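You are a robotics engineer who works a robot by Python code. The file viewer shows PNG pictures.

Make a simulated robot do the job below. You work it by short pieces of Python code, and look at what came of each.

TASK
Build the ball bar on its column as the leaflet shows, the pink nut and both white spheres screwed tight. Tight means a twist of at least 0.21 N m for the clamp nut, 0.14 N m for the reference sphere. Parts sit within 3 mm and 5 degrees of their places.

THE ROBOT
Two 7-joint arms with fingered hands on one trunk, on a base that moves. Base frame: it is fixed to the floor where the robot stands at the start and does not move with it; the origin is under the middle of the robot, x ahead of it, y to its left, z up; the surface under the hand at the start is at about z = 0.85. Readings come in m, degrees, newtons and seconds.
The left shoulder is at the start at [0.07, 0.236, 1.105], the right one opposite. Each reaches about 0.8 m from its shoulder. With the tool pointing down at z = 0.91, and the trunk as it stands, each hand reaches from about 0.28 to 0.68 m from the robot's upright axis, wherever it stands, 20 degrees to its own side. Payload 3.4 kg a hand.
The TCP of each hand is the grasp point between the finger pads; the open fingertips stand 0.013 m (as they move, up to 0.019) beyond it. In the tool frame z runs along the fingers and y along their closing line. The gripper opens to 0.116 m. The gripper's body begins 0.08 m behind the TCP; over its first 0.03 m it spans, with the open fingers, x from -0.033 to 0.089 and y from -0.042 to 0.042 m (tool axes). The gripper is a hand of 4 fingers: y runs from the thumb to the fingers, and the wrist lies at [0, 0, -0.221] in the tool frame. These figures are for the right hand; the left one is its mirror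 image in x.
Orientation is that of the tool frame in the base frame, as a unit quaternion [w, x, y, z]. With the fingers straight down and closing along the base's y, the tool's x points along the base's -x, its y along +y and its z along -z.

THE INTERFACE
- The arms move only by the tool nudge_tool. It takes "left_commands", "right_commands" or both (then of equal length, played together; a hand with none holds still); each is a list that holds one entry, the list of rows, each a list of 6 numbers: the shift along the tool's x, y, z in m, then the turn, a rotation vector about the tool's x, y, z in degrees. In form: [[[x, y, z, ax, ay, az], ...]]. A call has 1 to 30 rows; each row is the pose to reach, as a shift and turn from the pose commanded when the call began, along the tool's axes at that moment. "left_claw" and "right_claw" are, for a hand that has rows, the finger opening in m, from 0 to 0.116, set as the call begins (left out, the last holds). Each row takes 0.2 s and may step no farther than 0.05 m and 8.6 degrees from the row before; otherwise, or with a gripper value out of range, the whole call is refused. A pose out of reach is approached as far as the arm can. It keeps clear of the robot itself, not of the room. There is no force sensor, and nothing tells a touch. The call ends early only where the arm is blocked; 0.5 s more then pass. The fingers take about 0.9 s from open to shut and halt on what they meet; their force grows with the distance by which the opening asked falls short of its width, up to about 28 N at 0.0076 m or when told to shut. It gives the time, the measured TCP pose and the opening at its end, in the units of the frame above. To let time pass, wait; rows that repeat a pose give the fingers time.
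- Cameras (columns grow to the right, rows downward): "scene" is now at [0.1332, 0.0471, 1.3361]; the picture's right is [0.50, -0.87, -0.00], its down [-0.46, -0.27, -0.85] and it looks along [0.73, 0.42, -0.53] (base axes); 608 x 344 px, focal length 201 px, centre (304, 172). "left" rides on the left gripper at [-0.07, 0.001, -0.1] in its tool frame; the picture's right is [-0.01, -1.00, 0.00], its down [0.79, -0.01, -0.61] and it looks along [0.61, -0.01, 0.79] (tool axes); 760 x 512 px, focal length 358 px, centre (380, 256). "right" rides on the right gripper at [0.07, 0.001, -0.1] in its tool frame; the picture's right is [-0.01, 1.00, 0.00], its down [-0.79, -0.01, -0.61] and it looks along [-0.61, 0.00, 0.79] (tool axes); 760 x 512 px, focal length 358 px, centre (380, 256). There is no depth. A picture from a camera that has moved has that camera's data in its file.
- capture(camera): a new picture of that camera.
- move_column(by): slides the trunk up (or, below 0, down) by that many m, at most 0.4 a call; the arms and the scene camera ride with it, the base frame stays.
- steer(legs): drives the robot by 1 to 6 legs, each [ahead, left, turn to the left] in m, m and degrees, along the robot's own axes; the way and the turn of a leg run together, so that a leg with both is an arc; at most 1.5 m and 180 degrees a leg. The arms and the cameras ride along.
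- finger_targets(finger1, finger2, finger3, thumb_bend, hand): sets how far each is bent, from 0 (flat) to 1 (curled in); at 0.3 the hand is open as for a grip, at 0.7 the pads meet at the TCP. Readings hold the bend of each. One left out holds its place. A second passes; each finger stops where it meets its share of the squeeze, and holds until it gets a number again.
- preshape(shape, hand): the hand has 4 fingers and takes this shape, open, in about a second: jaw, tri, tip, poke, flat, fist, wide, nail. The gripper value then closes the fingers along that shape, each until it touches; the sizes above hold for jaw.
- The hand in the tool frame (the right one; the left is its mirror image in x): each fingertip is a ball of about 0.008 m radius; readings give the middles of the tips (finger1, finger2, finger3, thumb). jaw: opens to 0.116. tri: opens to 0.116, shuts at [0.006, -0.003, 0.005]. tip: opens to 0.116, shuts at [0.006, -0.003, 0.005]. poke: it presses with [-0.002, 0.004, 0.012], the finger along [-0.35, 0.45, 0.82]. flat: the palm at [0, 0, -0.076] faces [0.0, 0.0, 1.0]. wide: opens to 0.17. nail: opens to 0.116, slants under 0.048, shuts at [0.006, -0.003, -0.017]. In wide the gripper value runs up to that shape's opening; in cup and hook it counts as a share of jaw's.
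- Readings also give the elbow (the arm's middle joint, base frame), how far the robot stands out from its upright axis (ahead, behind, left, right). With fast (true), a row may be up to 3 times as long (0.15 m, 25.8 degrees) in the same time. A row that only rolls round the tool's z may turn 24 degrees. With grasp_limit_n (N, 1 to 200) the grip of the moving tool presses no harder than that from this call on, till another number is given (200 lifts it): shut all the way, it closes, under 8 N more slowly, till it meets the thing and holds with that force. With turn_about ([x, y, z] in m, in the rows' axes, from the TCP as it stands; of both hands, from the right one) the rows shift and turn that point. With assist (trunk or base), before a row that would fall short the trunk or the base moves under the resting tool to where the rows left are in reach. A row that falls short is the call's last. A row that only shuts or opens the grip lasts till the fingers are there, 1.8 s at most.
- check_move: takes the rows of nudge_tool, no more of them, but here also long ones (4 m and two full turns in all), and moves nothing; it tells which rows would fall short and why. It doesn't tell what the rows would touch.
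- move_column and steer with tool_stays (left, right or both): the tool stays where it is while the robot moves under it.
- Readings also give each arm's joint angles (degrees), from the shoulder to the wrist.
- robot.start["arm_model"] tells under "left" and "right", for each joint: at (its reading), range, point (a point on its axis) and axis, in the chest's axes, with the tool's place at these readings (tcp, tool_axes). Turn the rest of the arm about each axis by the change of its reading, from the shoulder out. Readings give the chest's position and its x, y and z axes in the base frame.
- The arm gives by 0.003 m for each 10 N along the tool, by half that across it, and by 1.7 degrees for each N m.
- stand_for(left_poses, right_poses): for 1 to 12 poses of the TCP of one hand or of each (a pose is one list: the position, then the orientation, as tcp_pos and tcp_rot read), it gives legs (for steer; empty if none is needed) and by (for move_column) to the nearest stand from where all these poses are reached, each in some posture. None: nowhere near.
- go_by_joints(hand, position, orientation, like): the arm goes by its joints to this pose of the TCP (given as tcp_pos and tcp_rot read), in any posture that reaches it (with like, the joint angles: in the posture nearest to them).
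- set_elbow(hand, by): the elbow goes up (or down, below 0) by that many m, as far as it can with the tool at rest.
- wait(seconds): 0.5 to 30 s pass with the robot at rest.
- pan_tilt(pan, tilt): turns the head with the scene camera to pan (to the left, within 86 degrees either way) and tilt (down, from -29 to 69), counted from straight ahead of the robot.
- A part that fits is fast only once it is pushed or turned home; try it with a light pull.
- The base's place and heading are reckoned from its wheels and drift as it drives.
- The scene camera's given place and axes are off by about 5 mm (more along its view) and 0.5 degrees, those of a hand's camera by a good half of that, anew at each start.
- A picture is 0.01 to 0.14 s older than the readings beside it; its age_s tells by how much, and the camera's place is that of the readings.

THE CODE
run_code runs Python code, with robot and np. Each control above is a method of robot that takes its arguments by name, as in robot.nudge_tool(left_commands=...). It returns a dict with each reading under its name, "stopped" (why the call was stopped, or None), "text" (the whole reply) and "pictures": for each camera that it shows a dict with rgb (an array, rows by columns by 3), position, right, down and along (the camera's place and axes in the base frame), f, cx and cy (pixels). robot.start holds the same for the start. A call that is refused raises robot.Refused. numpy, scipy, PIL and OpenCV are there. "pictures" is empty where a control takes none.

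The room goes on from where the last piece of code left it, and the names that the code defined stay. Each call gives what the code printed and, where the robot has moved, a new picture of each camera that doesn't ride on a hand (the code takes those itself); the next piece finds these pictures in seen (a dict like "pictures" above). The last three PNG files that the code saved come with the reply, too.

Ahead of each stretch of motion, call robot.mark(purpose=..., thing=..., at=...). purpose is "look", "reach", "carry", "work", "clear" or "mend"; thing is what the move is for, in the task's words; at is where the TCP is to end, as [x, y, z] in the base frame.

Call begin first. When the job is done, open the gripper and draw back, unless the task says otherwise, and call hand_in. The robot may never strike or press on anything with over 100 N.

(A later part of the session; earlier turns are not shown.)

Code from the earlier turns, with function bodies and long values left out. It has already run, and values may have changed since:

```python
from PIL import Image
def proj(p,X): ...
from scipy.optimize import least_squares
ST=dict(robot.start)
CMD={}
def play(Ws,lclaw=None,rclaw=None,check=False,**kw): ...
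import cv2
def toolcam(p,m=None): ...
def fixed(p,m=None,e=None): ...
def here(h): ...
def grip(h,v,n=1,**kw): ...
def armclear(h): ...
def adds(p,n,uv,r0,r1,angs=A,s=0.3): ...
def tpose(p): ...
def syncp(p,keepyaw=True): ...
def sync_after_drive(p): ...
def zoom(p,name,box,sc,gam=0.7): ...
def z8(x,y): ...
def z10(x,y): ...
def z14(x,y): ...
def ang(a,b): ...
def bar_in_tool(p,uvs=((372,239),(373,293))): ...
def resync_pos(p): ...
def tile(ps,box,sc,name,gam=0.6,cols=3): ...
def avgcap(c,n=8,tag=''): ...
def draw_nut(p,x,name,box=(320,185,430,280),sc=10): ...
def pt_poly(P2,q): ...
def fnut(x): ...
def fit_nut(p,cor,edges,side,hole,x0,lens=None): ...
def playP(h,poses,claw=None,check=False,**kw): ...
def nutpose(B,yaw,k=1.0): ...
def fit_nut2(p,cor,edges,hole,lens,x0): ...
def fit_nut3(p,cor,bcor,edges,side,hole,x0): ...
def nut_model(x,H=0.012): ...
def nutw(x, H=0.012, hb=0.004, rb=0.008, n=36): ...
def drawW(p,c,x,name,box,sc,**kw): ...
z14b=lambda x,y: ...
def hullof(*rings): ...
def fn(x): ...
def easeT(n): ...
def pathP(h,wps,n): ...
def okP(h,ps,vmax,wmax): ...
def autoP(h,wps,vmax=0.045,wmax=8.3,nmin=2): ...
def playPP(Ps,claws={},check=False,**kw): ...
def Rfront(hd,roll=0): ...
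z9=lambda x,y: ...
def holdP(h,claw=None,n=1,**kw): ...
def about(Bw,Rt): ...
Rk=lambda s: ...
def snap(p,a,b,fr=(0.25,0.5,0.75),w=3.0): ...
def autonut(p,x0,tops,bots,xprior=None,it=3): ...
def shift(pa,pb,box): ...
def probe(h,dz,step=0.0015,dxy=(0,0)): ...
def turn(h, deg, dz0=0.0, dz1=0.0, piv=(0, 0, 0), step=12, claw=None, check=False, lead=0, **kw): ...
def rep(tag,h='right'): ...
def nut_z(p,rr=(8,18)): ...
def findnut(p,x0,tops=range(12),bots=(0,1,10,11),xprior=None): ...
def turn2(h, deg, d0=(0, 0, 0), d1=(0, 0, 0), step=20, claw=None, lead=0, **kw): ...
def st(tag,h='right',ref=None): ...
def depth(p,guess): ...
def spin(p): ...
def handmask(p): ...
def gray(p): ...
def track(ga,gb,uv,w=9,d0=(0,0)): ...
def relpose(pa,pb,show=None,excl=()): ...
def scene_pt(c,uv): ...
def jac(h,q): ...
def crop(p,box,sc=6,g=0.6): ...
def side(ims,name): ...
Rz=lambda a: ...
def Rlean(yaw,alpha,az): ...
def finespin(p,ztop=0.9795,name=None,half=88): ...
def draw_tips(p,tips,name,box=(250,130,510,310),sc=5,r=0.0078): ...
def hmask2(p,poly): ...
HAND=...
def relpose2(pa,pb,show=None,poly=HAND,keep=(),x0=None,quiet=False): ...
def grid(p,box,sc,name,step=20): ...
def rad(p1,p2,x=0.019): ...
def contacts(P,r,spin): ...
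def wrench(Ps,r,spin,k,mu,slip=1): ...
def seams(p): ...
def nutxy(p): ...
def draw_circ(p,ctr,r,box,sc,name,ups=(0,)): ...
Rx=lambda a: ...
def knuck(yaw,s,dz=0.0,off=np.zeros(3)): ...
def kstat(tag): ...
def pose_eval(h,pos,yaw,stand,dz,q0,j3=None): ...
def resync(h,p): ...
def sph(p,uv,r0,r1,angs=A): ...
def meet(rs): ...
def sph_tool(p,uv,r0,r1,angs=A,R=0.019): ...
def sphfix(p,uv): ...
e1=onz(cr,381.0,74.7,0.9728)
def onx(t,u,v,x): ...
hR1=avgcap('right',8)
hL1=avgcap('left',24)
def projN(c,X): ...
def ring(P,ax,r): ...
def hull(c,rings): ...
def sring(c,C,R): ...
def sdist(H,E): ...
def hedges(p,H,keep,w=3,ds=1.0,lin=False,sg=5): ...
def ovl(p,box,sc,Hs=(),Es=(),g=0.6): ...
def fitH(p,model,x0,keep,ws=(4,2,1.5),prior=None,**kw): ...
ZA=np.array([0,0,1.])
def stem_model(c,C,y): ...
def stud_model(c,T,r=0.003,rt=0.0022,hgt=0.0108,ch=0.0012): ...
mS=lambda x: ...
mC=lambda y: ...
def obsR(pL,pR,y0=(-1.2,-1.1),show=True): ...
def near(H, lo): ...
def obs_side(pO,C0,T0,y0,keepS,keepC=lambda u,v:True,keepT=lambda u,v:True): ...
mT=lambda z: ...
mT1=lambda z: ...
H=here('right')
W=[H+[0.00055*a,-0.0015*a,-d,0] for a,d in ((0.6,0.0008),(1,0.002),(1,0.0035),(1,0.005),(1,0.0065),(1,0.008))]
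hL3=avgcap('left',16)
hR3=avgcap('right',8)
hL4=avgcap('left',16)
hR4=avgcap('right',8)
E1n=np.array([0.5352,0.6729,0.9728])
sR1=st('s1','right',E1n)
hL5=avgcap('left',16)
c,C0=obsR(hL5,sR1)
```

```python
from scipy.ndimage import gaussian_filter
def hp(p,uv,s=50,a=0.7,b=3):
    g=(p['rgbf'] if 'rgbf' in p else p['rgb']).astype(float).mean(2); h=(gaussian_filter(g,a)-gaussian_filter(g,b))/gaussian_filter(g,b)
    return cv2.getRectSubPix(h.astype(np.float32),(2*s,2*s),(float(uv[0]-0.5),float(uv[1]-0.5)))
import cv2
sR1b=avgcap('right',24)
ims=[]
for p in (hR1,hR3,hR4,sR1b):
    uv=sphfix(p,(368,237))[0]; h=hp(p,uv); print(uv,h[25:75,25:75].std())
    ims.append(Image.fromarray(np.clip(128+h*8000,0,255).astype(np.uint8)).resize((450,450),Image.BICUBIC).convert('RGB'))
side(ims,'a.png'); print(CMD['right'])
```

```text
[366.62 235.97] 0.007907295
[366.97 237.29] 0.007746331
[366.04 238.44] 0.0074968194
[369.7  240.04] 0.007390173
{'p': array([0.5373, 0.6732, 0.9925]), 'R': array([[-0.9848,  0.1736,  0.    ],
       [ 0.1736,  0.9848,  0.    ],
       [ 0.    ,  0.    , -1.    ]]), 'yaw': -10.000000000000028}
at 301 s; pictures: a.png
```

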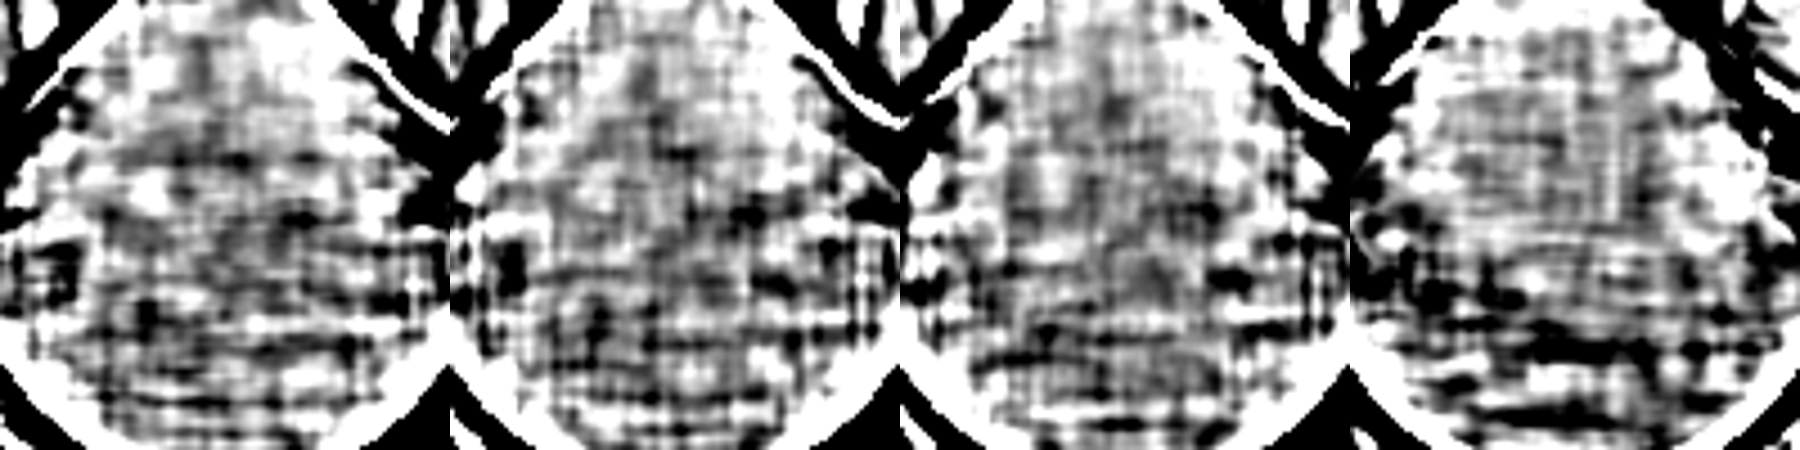

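```python
r=turn2('right',-330,d0=(0,0,0),d1=(-0.0005,-0.0003,0.0045),step=23.5,claw=0.038,lead=2)
sR2=st('s2 open','right',E1n); hL6=avgcap('left',16)
def own(p,h,x0=(0,0,3)):
    t=toolcam(p); mO=lambda x:hull(t,[sring(t,x/1000,0.019)]); u0,v0=proj(t,np.array(x0)/1000)
    xo,EO,e=fitH(p,mO,x0,lambda u,v:(abs(u-u0)<17 and v>v0) or (-6<v-v0<16) or (8<abs(u-u0)<17),ws=(7,3,1.5),lin=True,sg=8)
    tp,Rt=tpose(p); C=tp+Rt@xo/1000; print('  sphere in tool',np.round(xo,2),'res %.2f'%e,'room',C); return xo,C
xo,C=own(sR2,'right')
side([crop(hL5,(10,180,125,280),7),crop(hL6,(10,180,125,280),7)],'a.png'); crop(sR2,(0,0,760,512),1,0.7).save('b.png')
```

```text
s2 open tcp-ref [ 0.5 -3.  25.9] tcp-cmd [-1.1 -3.   1.7] yaw 320.0 lag -0.09 q [74.9, 37.2, -96.4, 97.5, -104.9, 76.6, -167.6] tips y [0.0273, 0.0269, -0.0273, -0.0273] t 306.5
  sphere in tool [1.15 1.44 1.77] res 0.13 room [0.5357 0.6717 0.9969]
at 306 s; pictures: scene, a.png, b.png
```

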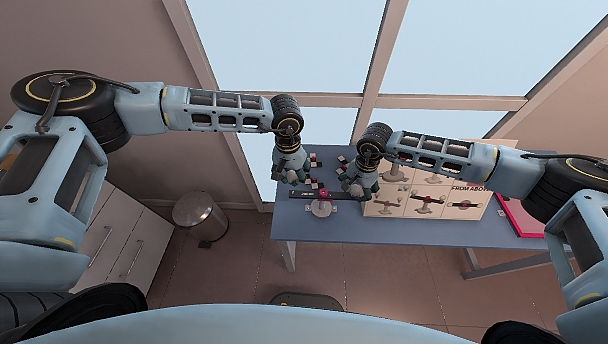

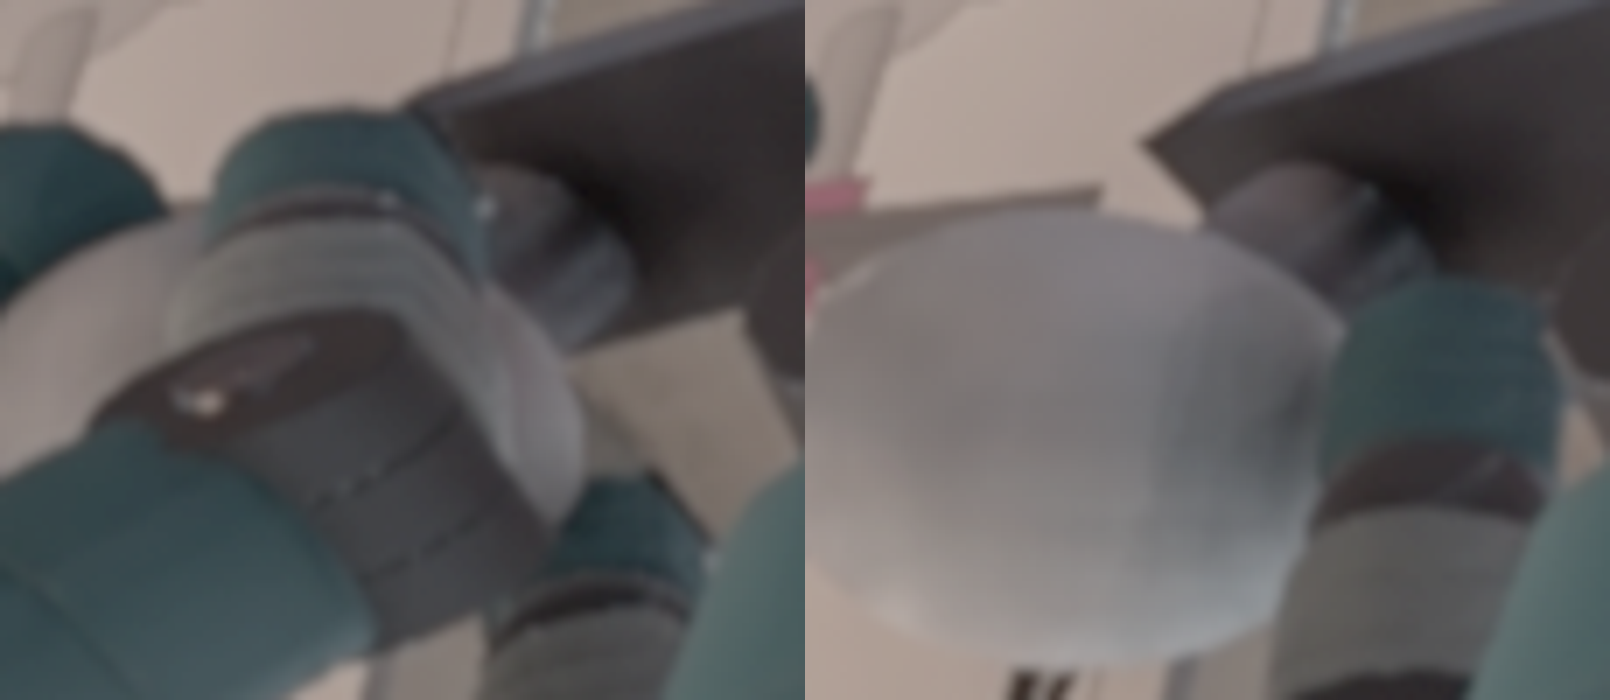

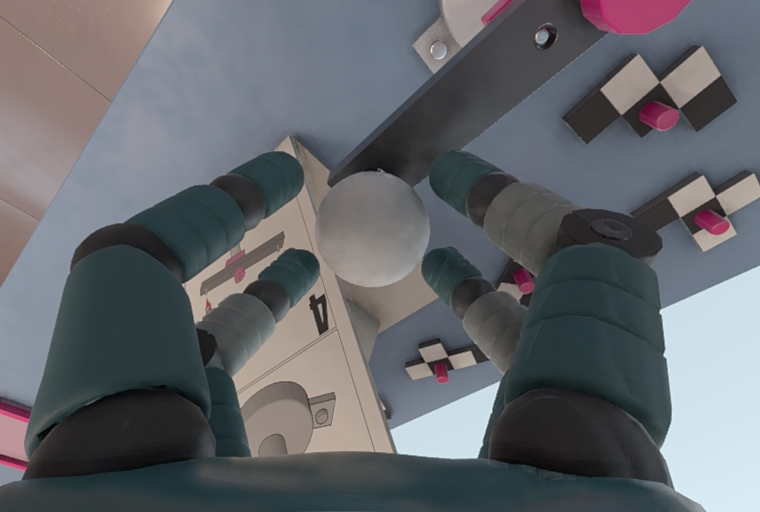

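```python
def refshift(pa,pb,box):
    a=pa['rgbf'].mean(2).astype(np.float32); b=pb['rgbf'].mean(2).astype(np.float32)
    ys,xs=np.mgrid[box[1]:box[3],box[0]:box[2]]; from scipy.ndimage import map_coordinates
    a=gaussian_filter(a,0.8); b=gaussian_filter(b,0.8); A0=a[ys,xs].ravel()
    s=least_squares(lambda x:map_coordinates(b,[ys.ravel()+x[1],xs.ravel()+x[0]],order=1)*x[2]+x[3]-A0,[0.01,0.01,1,0],loss='soft_l1',f_scale=3,diff_step=None); return s.x[:2]
cL0=fixed(hL1); TL0=e1+np.array([0.0008,0,0.0003])   # stud top as the left camera saw it
def heightR(p,show=None):
    s=refshift(hL1,p,(56,178,100,204)); c=dict(cL0); c['cx']=c['cx']+s[0]; c['cy']=c['cy']+s[1]
    d0=TL0-c['position']; lat=np.cross(d0,ZA); lat/=np.linalg.norm(lat)
    mS=lambda x:hull(c,[sring(c,TL0+lat*x[0]/1000+ZA*x[1]/1000,0.019)])
    x,E,e=fitH(p,mS,[0,23],lambda u,v:(45<u<64 and v<225) or (70<u<83 and v<232) or (18<u<70 and v>258),ws=(4,2,1.5),lin=True,sg=8)
    print('  ref shift',np.round(s,2),'lateral %.2f  centre over stud top %.2f  res %.2f'%(x[0],x[1],e))
    return ovl(p,(0,175,125,285),7,[mS(x)],[E])
heightR(hL6).save('a.png')
```

```text
ref shift [0.82 0.73] lateral 0.48  centre over stud top 23.78  res 0.23
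at 306 s; pictures: a.png
```

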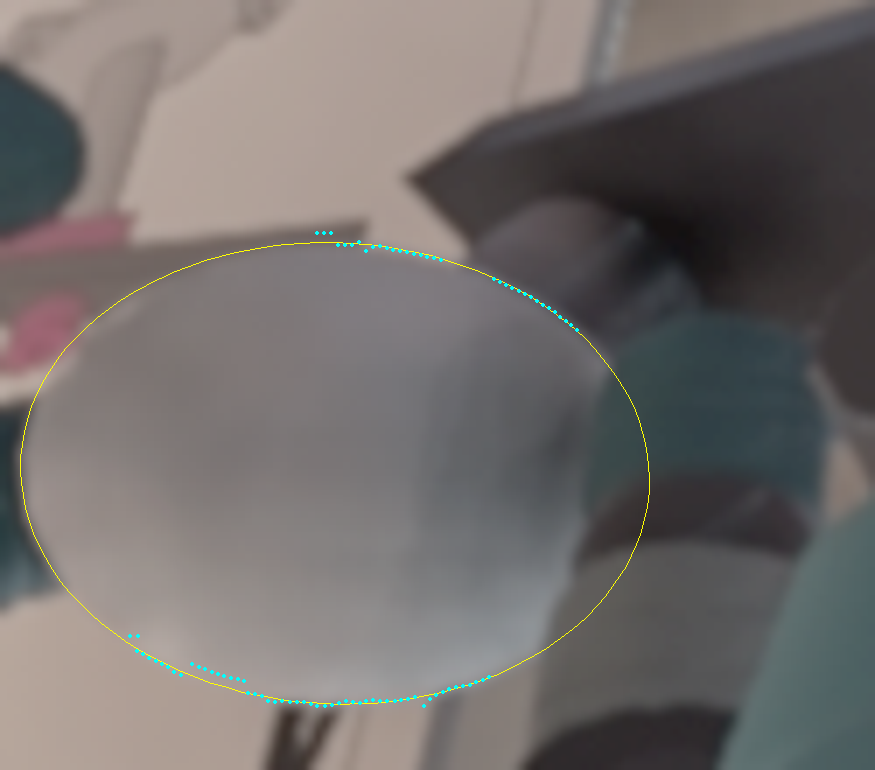

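```python
r=turn2('right',330,d0=(0,0.0015,0.001),d1=(0.0007,0.0004,0.0),step=21,claw=0.015,lead=4)
sR3=st('s3 end','right',E1n); own(sR3,'right')
r=turn2('right',-330,d0=(0,0,0),d1=(-0.0007,0.0013,0.0),step=23.5,claw=0.038,lead=2)
sR4=st('s4 open','right',E1n); own(sR4,'right'); hL7=avgcap('left',16)
side([heightR(hL7),crop(sR3,(220,110,520,330),3)],'a.png')
```

```text
s3 end tcp-ref [ 1.  -0.5 23. ] tcp-cmd [-1.3 -0.9 -1.2] yaw -10.0 lag 0.10 q [50.6, 34.0, -66.4, 97.1, -121.9, 92.8, 154.9] tips y [0.0156, 0.0138, -0.0131, -0.0144] t 311.6
  sphere in tool [0.29 0.21 0.44] res 0.28 room [0.536  0.6727 0.9954]
s4 open tcp-ref [ 1.1  1.6 25.5] tcp-cmd [-0.5 -0.2  1.3] yaw 320.0 lag -0.04 q [74.9, 36.7, -96.5, 97.1, -104.6, 76.4, -167.7] tips y [0.0274, 0.0275, -0.0271, -0.0267] t 316.8
  sphere in tool [-0.69 -1.21  2.46] res 0.14 room [0.536  0.6731 0.9958]
  ref shift [0.15 0.59] lateral 0.54  centre over stud top 22.72  res 0.18
at 317 s; pictures: scene, a.png
```

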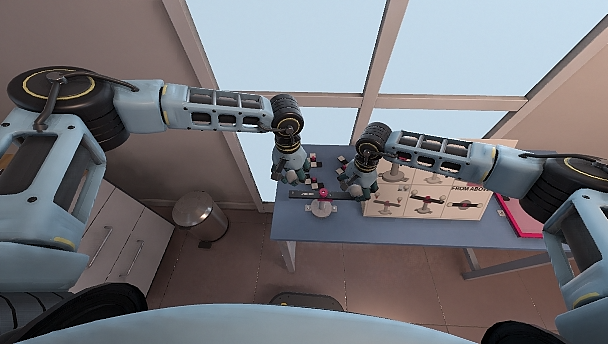

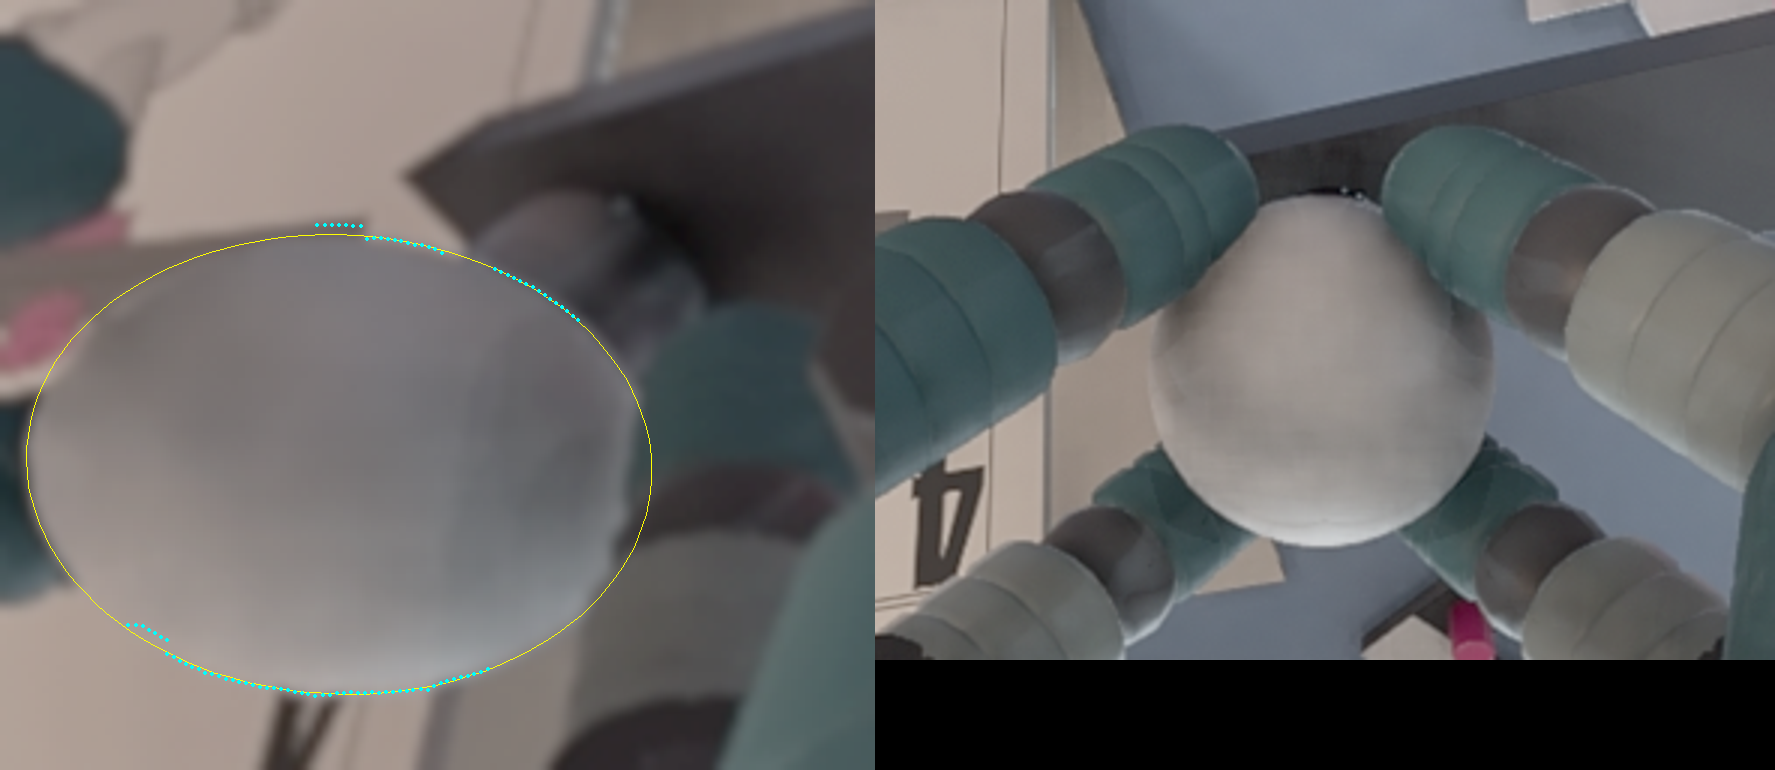

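```python
r=turn2('right',330,d0=(-0.0002,-0.0009,-0.0008),d1=(0.0005,-0.001,-0.002),step=21,claw=0.015,lead=4)
sR5=st('s5 end','right',E1n); own(sR5,'right')
r=turn2('right',-330,d0=(0,0,0),d1=(-0.0006,0.0002,0.0012),step=23.5,claw=0.038,lead=2)
sR6=st('s6 open','right',E1n); own(sR6,'right'); hL8=avgcap('left',16)
side([heightR(hL8),crop(sR5,(220,110,520,330),3)],'a.png')
```

```text
s5 end tcp-ref [ 0.3 -0.  21.2] tcp-cmd [-1.9 -0.8 -1. ] yaw -10.0 lag -0.19 q [50.7, 33.7, -66.7, 96.4, -121.8, 92.5, 154.9] tips y [0.0132, 0.0131, -0.0139, -0.0123] t 321.9
  sphere in tool [-0.19 -0.13 -0.26] res 0.29 room [0.5356 0.6727 0.9943]
s6 open tcp-ref [ 0.7 -0.2 24. ] tcp-cmd [-0.8 -1.1  0.6] yaw 320.0 lag -0.12 q [75.0, 36.8, -96.8, 97.2, -104.9, 76.3, -167.4] tips y [0.0271, 0.0273, -0.0266, -0.0267] t 326.9
  sphere in tool [0.3  0.01 2.02] res 0.14 room [0.5357 0.6729 0.9948]
  ref shift [0.28 0.46] lateral 0.49  centre over stud top 21.87  res 0.18
at 327 s; pictures: scene, a.png
```

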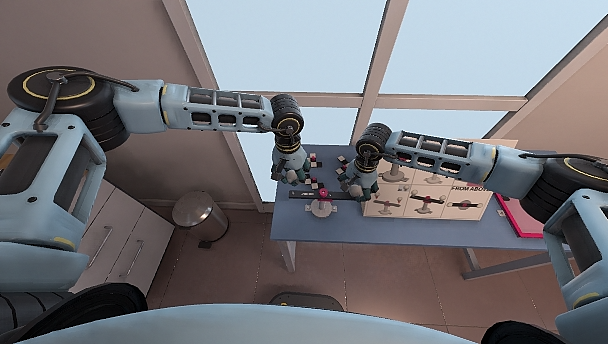

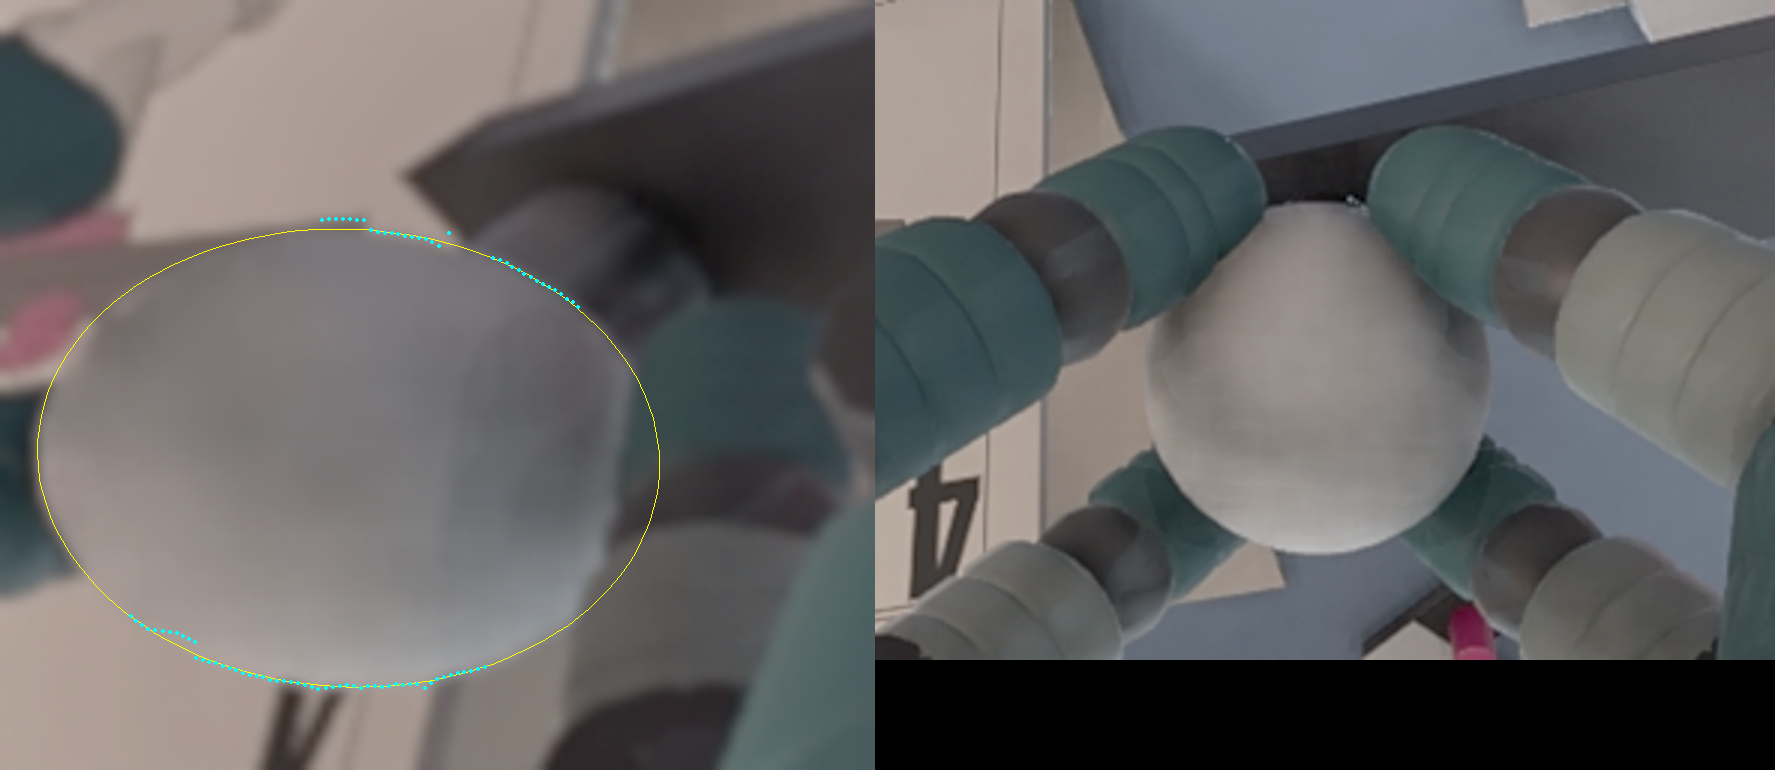

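```python
r=turn2('right',330,d0=(-0.0002,0.0002,0.0003),d1=(0.0007,0.0,-0.0006),step=21,claw=0.015,lead=4)
sR7=st('s7 end','right',E1n); own(sR7,'right'); hL9=avgcap('left',16)
side([crop(hL9,(0,175,125,285),7),crop(sR7,(220,110,520,330),3)],'a.png')
```

```text
s7 end tcp-ref [ 1.1  0.4 21.9] tcp-cmd [-1.1 -0.5 -0.9] yaw -10.0 lag -0.44 q [51.2, 33.9, -67.3, 96.7, -121.6, 92.4, 155.5] tips y [0.0141, 0.0143, -0.0141, -0.0114] t 332.8
  sphere in tool [-0.92 -0.15  1.81] res 0.29 room [0.5372 0.673  0.9929]
at 333 s; pictures: scene, a.png
```

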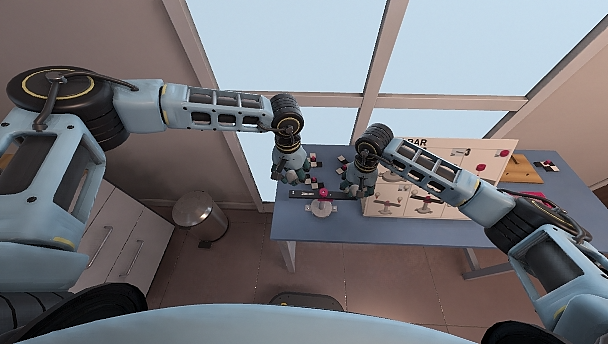

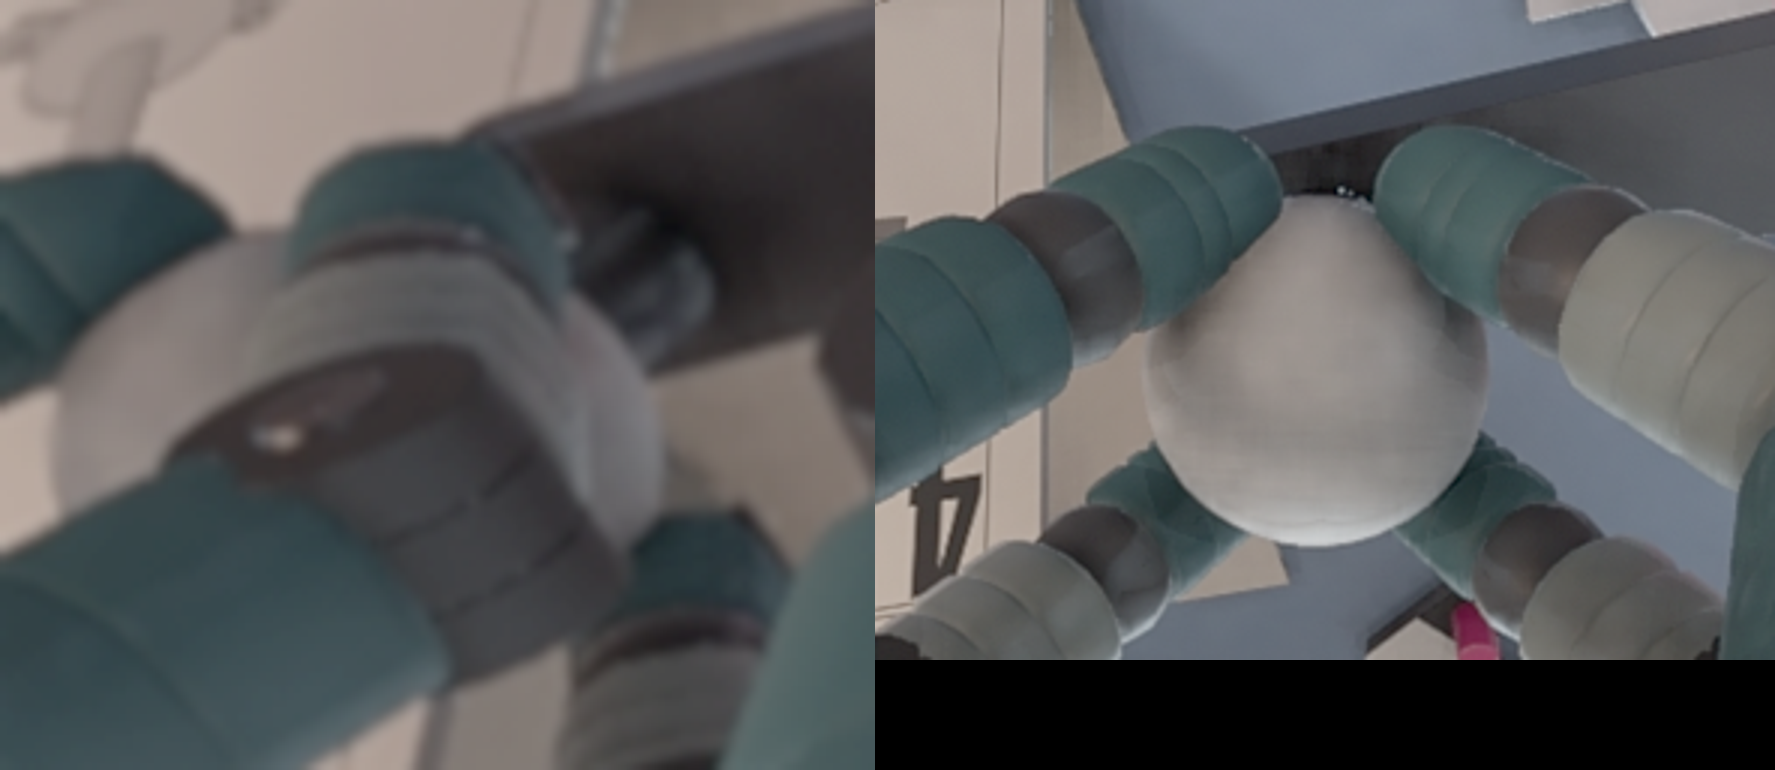

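```python
print(HAND)
for a,b in ((sR1,sR3),(sR3,sR5),(sR5,sR7),(sR3,sR7)):
    try: relpose2(a,b,show='a.png')
    except Exception as e: print(e)
```

```text
[[(40, 512), (40, 400), (75, 235), (120, 212), (215, 170), (280, 145), (345, 140), (410, 140), (470, 145), (540, 185), (610, 195), (672, 230), (680, 440), (760, 490), (760, 512)], [(0, 480), (40, 440), (40, 512), (0, 512)]]
s1 -> s3 end shift [-0.42  0.38 -1.94] turn [-0.206 -0.002 -0.317] sd [0.011 0.018 0.017 0.005 0.007 0.003] 225 / 312
s3 end -> s5 end shift [0.23 0.46 1.85] turn [-0.054  0.187  0.198] sd [0.011 0.014 0.017 0.004 0.008 0.003] 205 / 289
s5 end -> s7 end shift [-0.32  0.13 -0.02] turn [ 0.157 -0.174  0.246] sd [0.009 0.022 0.02  0.006 0.006 0.003] 237 / 296
s3 end -> s7 end shift [-0.1   0.68  1.87] turn [0.135 0.006 0.457] sd [0.013 0.017 0.021 0.004 0.009 0.004] 197 / 285
at 333 s; pictures: a.png
```

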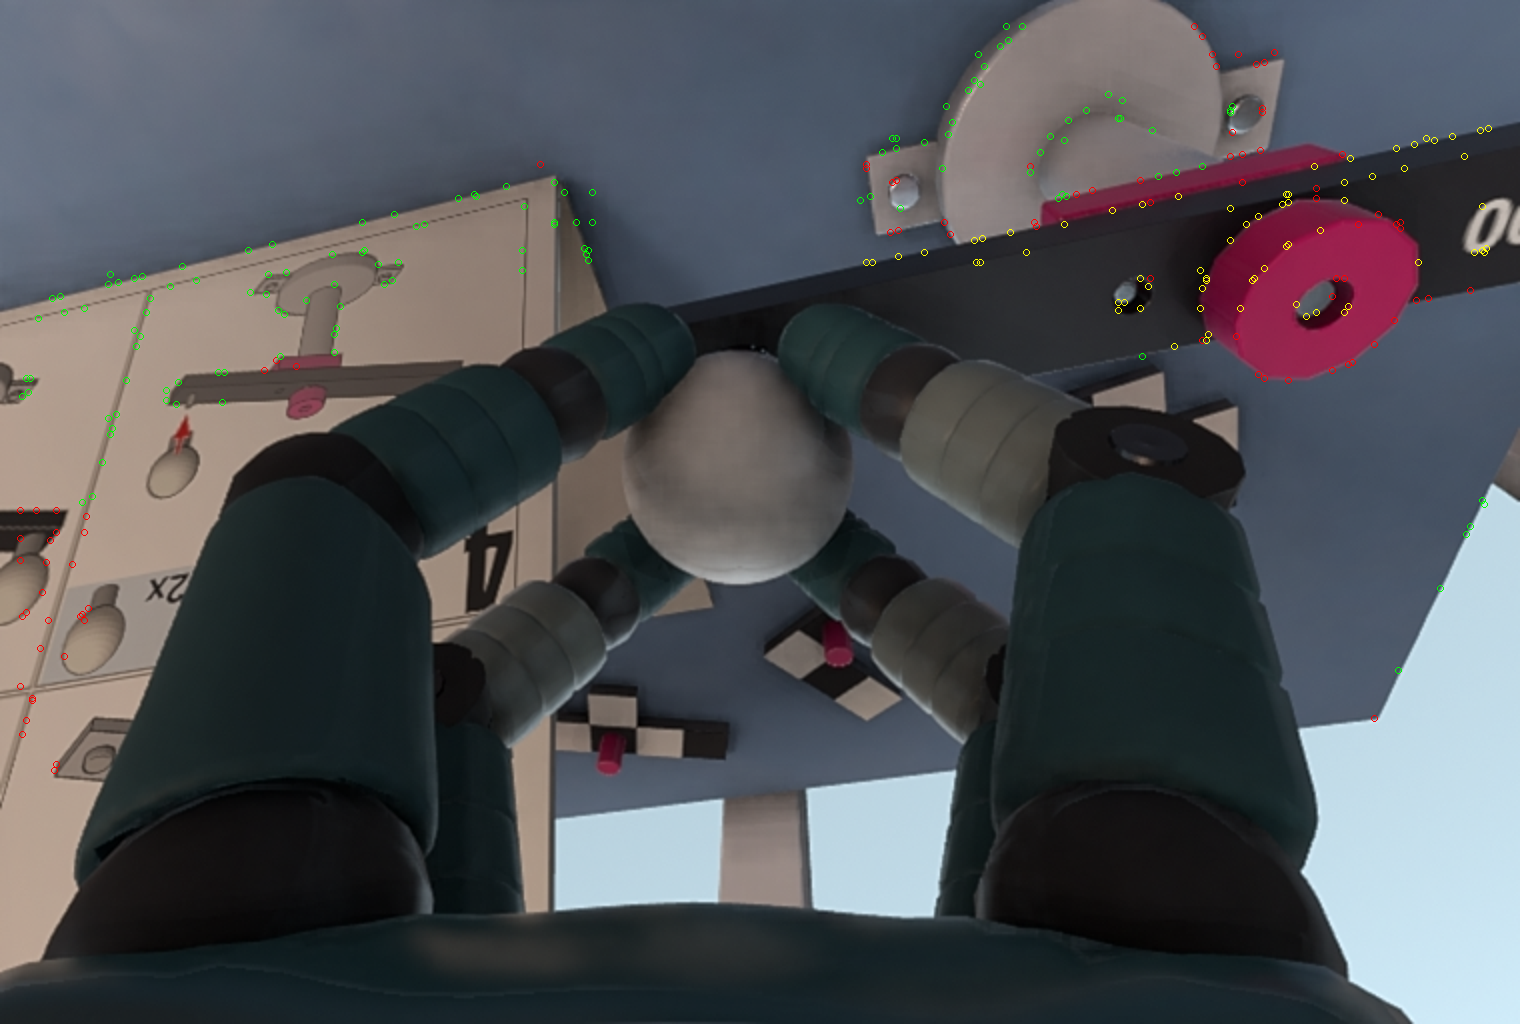

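```python
sR7=avgcap('right',12,'s7 end')
r=holdP('right',0.038,1)
sR8=avgcap('right',12,'s8 open'); x=relpose2(sR7,sR8); print('twist ~ %.3f'%(x[5]/1.72))
r=turn2('right',-330,d0=(0,0,0),d1=(-0.0007,0.0,0.0006),step=23.5)
sR9=st('s9 open','right',E1n); own(sR9,'right'); hL10=avgcap('left',16)
heightR(hL10).save('a.png')
```

```text
s7 end -> s8 open shift [-0.58 -0.28 -2.68] turn [-0.024 -0.132 -0.204] sd [0.015 0.027 0.024 0.009 0.01  0.003] 201 / 305
twist ~ -0.119
s9 open tcp-ref [ 1.  -0.2 25. ] tcp-cmd [-0.6 -1.1  1.6] yaw 320.0 lag -0.38 q [76.3, 36.8, -98.0, 97.2, -103.5, 75.7, -167.3] tips y [0.0273, 0.0276, -0.0283, -0.0266] t 337.8
  sphere in tool [-0.03 -0.17  3.58] res 0.12 room [0.5361 0.6725 0.9943]
  ref shift [0.1  0.35] lateral 0.37  centre over stud top 20.94  res 0.18
at 338 s; pictures: scene, a.png
```

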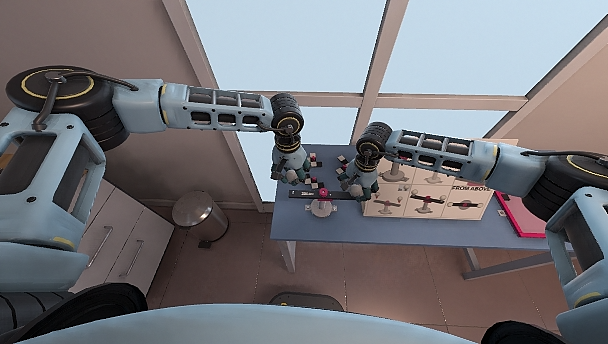

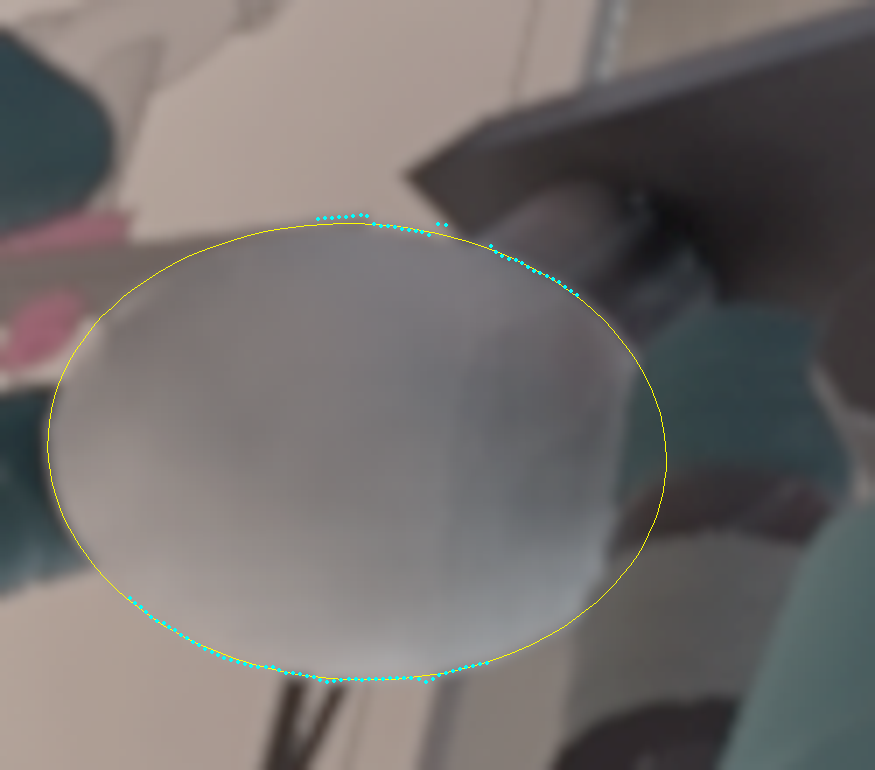

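```python
H=here('right')
r=play({'right':[H+[0,0,-0.0006*k,0] for k in (1,2,3,3,3,3,3)]},rclaw=0.011,grasp_limit_n=24)
sR10=st('s10 grip','right',E1n); own(sR10,'right')
r=turn2('right',120,d1=(0.0004,-0.0003,-0.0002),step=14)
sR11=st('s11','right',E1n); own(sR11,'right'); hL11=avgcap('left',16)
side([crop(sR10,(260,120,480,330),4),crop(sR11,(260,120,480,330),4)],'b.png')
def heightR2(p,keep):
    s=refshift(hL1,p,(56,178,100,204)); c=dict(cL0); c['cx']=c['cx']+s[0]; c['cy']=c['cy']+s[1]
    d0=TL0-c['position']; lat=np.cross(d0,ZA); lat/=np.linalg.norm(lat)
    mS=lambda x:hull(c,[sring(c,TL0+lat*x[0]/1000+ZA*x[1]/1000,0.019)])
    x,E,e=fitH(p,mS,[0.45,21],keep,ws=(3,2,1.5),lin=True,sg=8,prior=lambda y:[(y[0]-0.45)*10])
    print('  ref shift',np.round(s,2),'lateral %.2f  centre over stud top %.2f  res %.2f'%(x[0],x[1],e))
    return ovl(p,(0,175,125,285),7,[mS(x)],[E])
kp=lambda u,v:(72<u<88 and v<232)
side([heightR2(hL10,kp),heightR2(hL11,kp)],'a.png')
```

```text
s10 grip tcp-ref [ 1.  -0.4 21.3] tcp-cmd [-0.6 -1.3 -0.3] yaw 320.0 lag -0.53 q [76.0, 36.6, -98.1, 96.9, -103.8, 75.4, -167.2] tips y [0.0126, 0.0134, -0.0134, -0.0126] t 340.5
  sphere in tool [ 0.42 -0.04  0.3 ] res 0.17 room [0.5358 0.6728 0.9938]
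s11 tcp-ref [ 0.2 -0.4 21. ] tcp-cmd [-1.7 -1.  -0.4] yaw 200.0 lag -0.31 q [68.5, 36.9, -88.8, 96.7, -108.8, 80.6, -49.0] tips y [0.0117, 0.0134, -0.0134, -0.0127] t 343.5
  sphere in tool [0.06 0.01 0.39] res 0.12 room [0.5355 0.6725 0.9934]
  ref shift [0.1  0.35] lateral 0.44  centre over stud top 20.86  res 0.17
  ref shift [1.29 0.4 ] lateral 0.45  centre over stud top 20.39  res 0.10
at 344 s; pictures: scene, b.png, a.png
```

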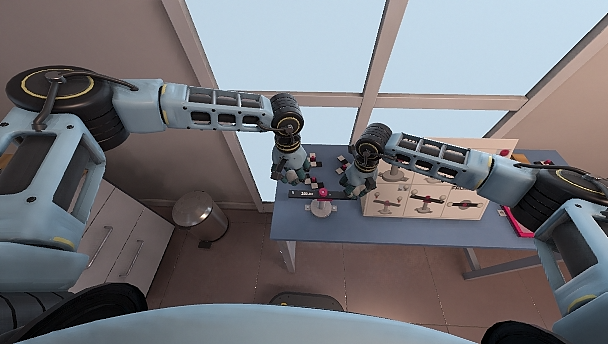

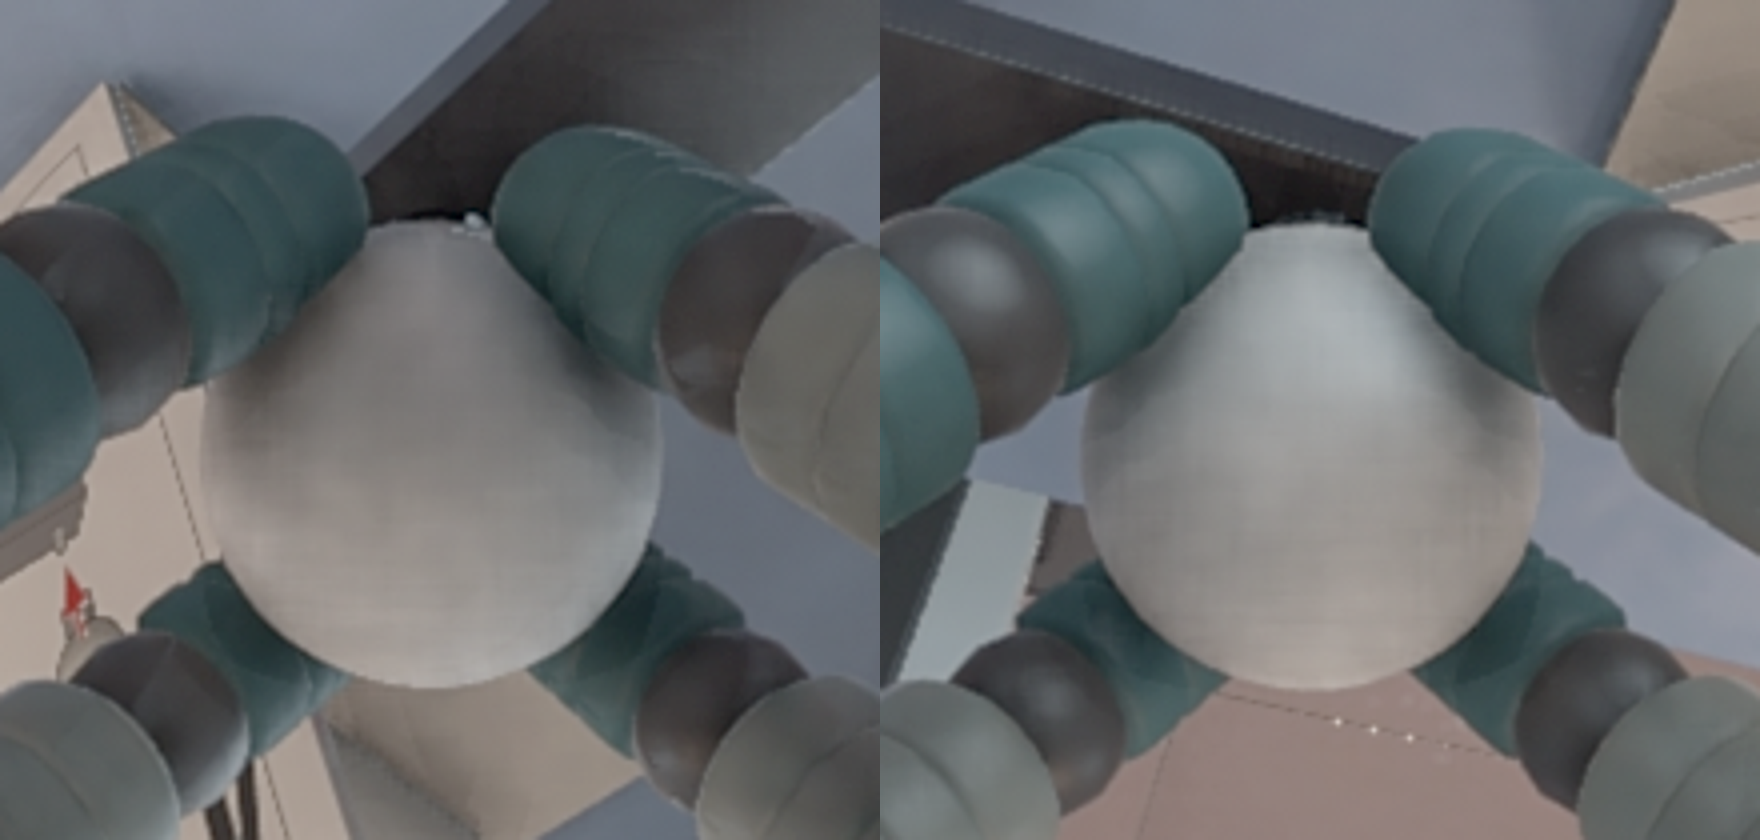

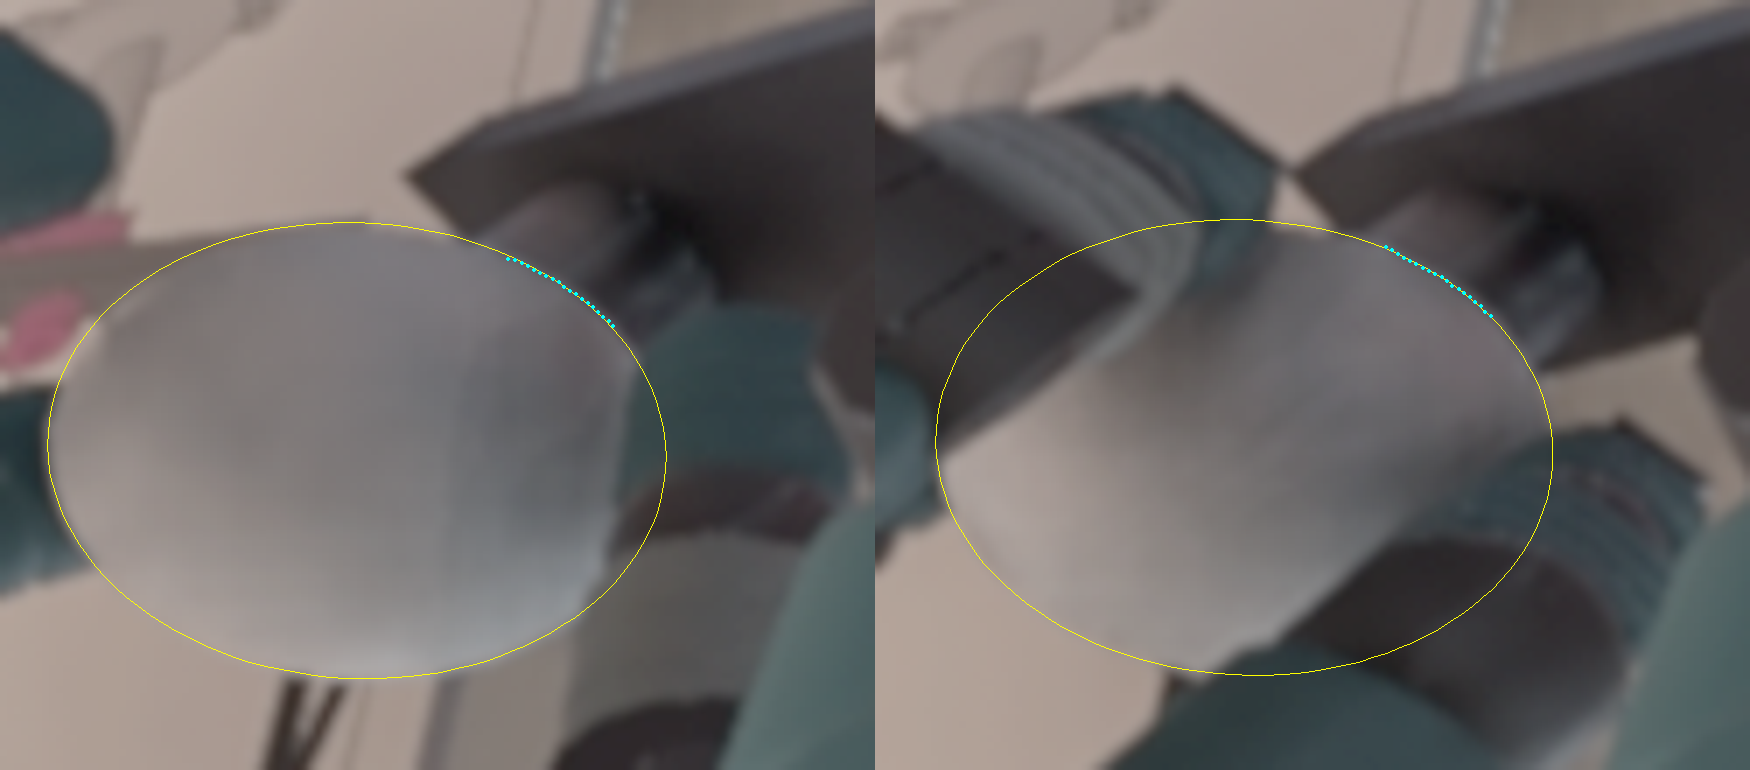

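```python
def tipsimg(p,p0):
    # sideways shift (px) of the four fingers' last links against a reference picture
    out=[]
    for box in ((305,165,345,200),(392,165,432,200),(275,270,318,310),(420,270,462,310)):
        out.append(np.round(refshift(p0,p,box),1))
    return out
r=turn2('right',90,d1=(0.0002,0.0,-0.0002),step=14)
sR12=st('s12','right',E1n); own(sR12,'right'); hL12=avgcap('left',16)
print(tipsimg(sR11,sR10),tipsimg(sR12,sR11))
side([crop(sR11,(260,120,480,330),4),crop(sR12,(260,120,480,330),4)],'b.png')
crop(hL12,(0,175,125,285),7).save('a.png')
```

```text
s12 tcp-ref [ 0.5 -0.2 21.1] tcp-cmd [-1.6 -0.9 -0.1] yaw 110.0 lag -0.58 q [62.3, 36.6, -81.5, 96.8, -113.1, 84.4, 39.7] tips y [0.0132, 0.0143, -0.0134, -0.0133] t 346.0
  sphere in tool [-0.14  0.3   0.76] res 0.30 room [0.5354 0.6727 0.9932]
[array([ 0.1, -0. ]), array([0.4, 0. ]), array([-0.9,  0. ]), array([ 0.1, -0.1])] [array([-0.4,  0. ]), array([-0.3,  0. ]), array([0.2, 0.1]), array([ 0.4, -0.3])]
at 346 s; pictures: scene, b.png, a.png
```

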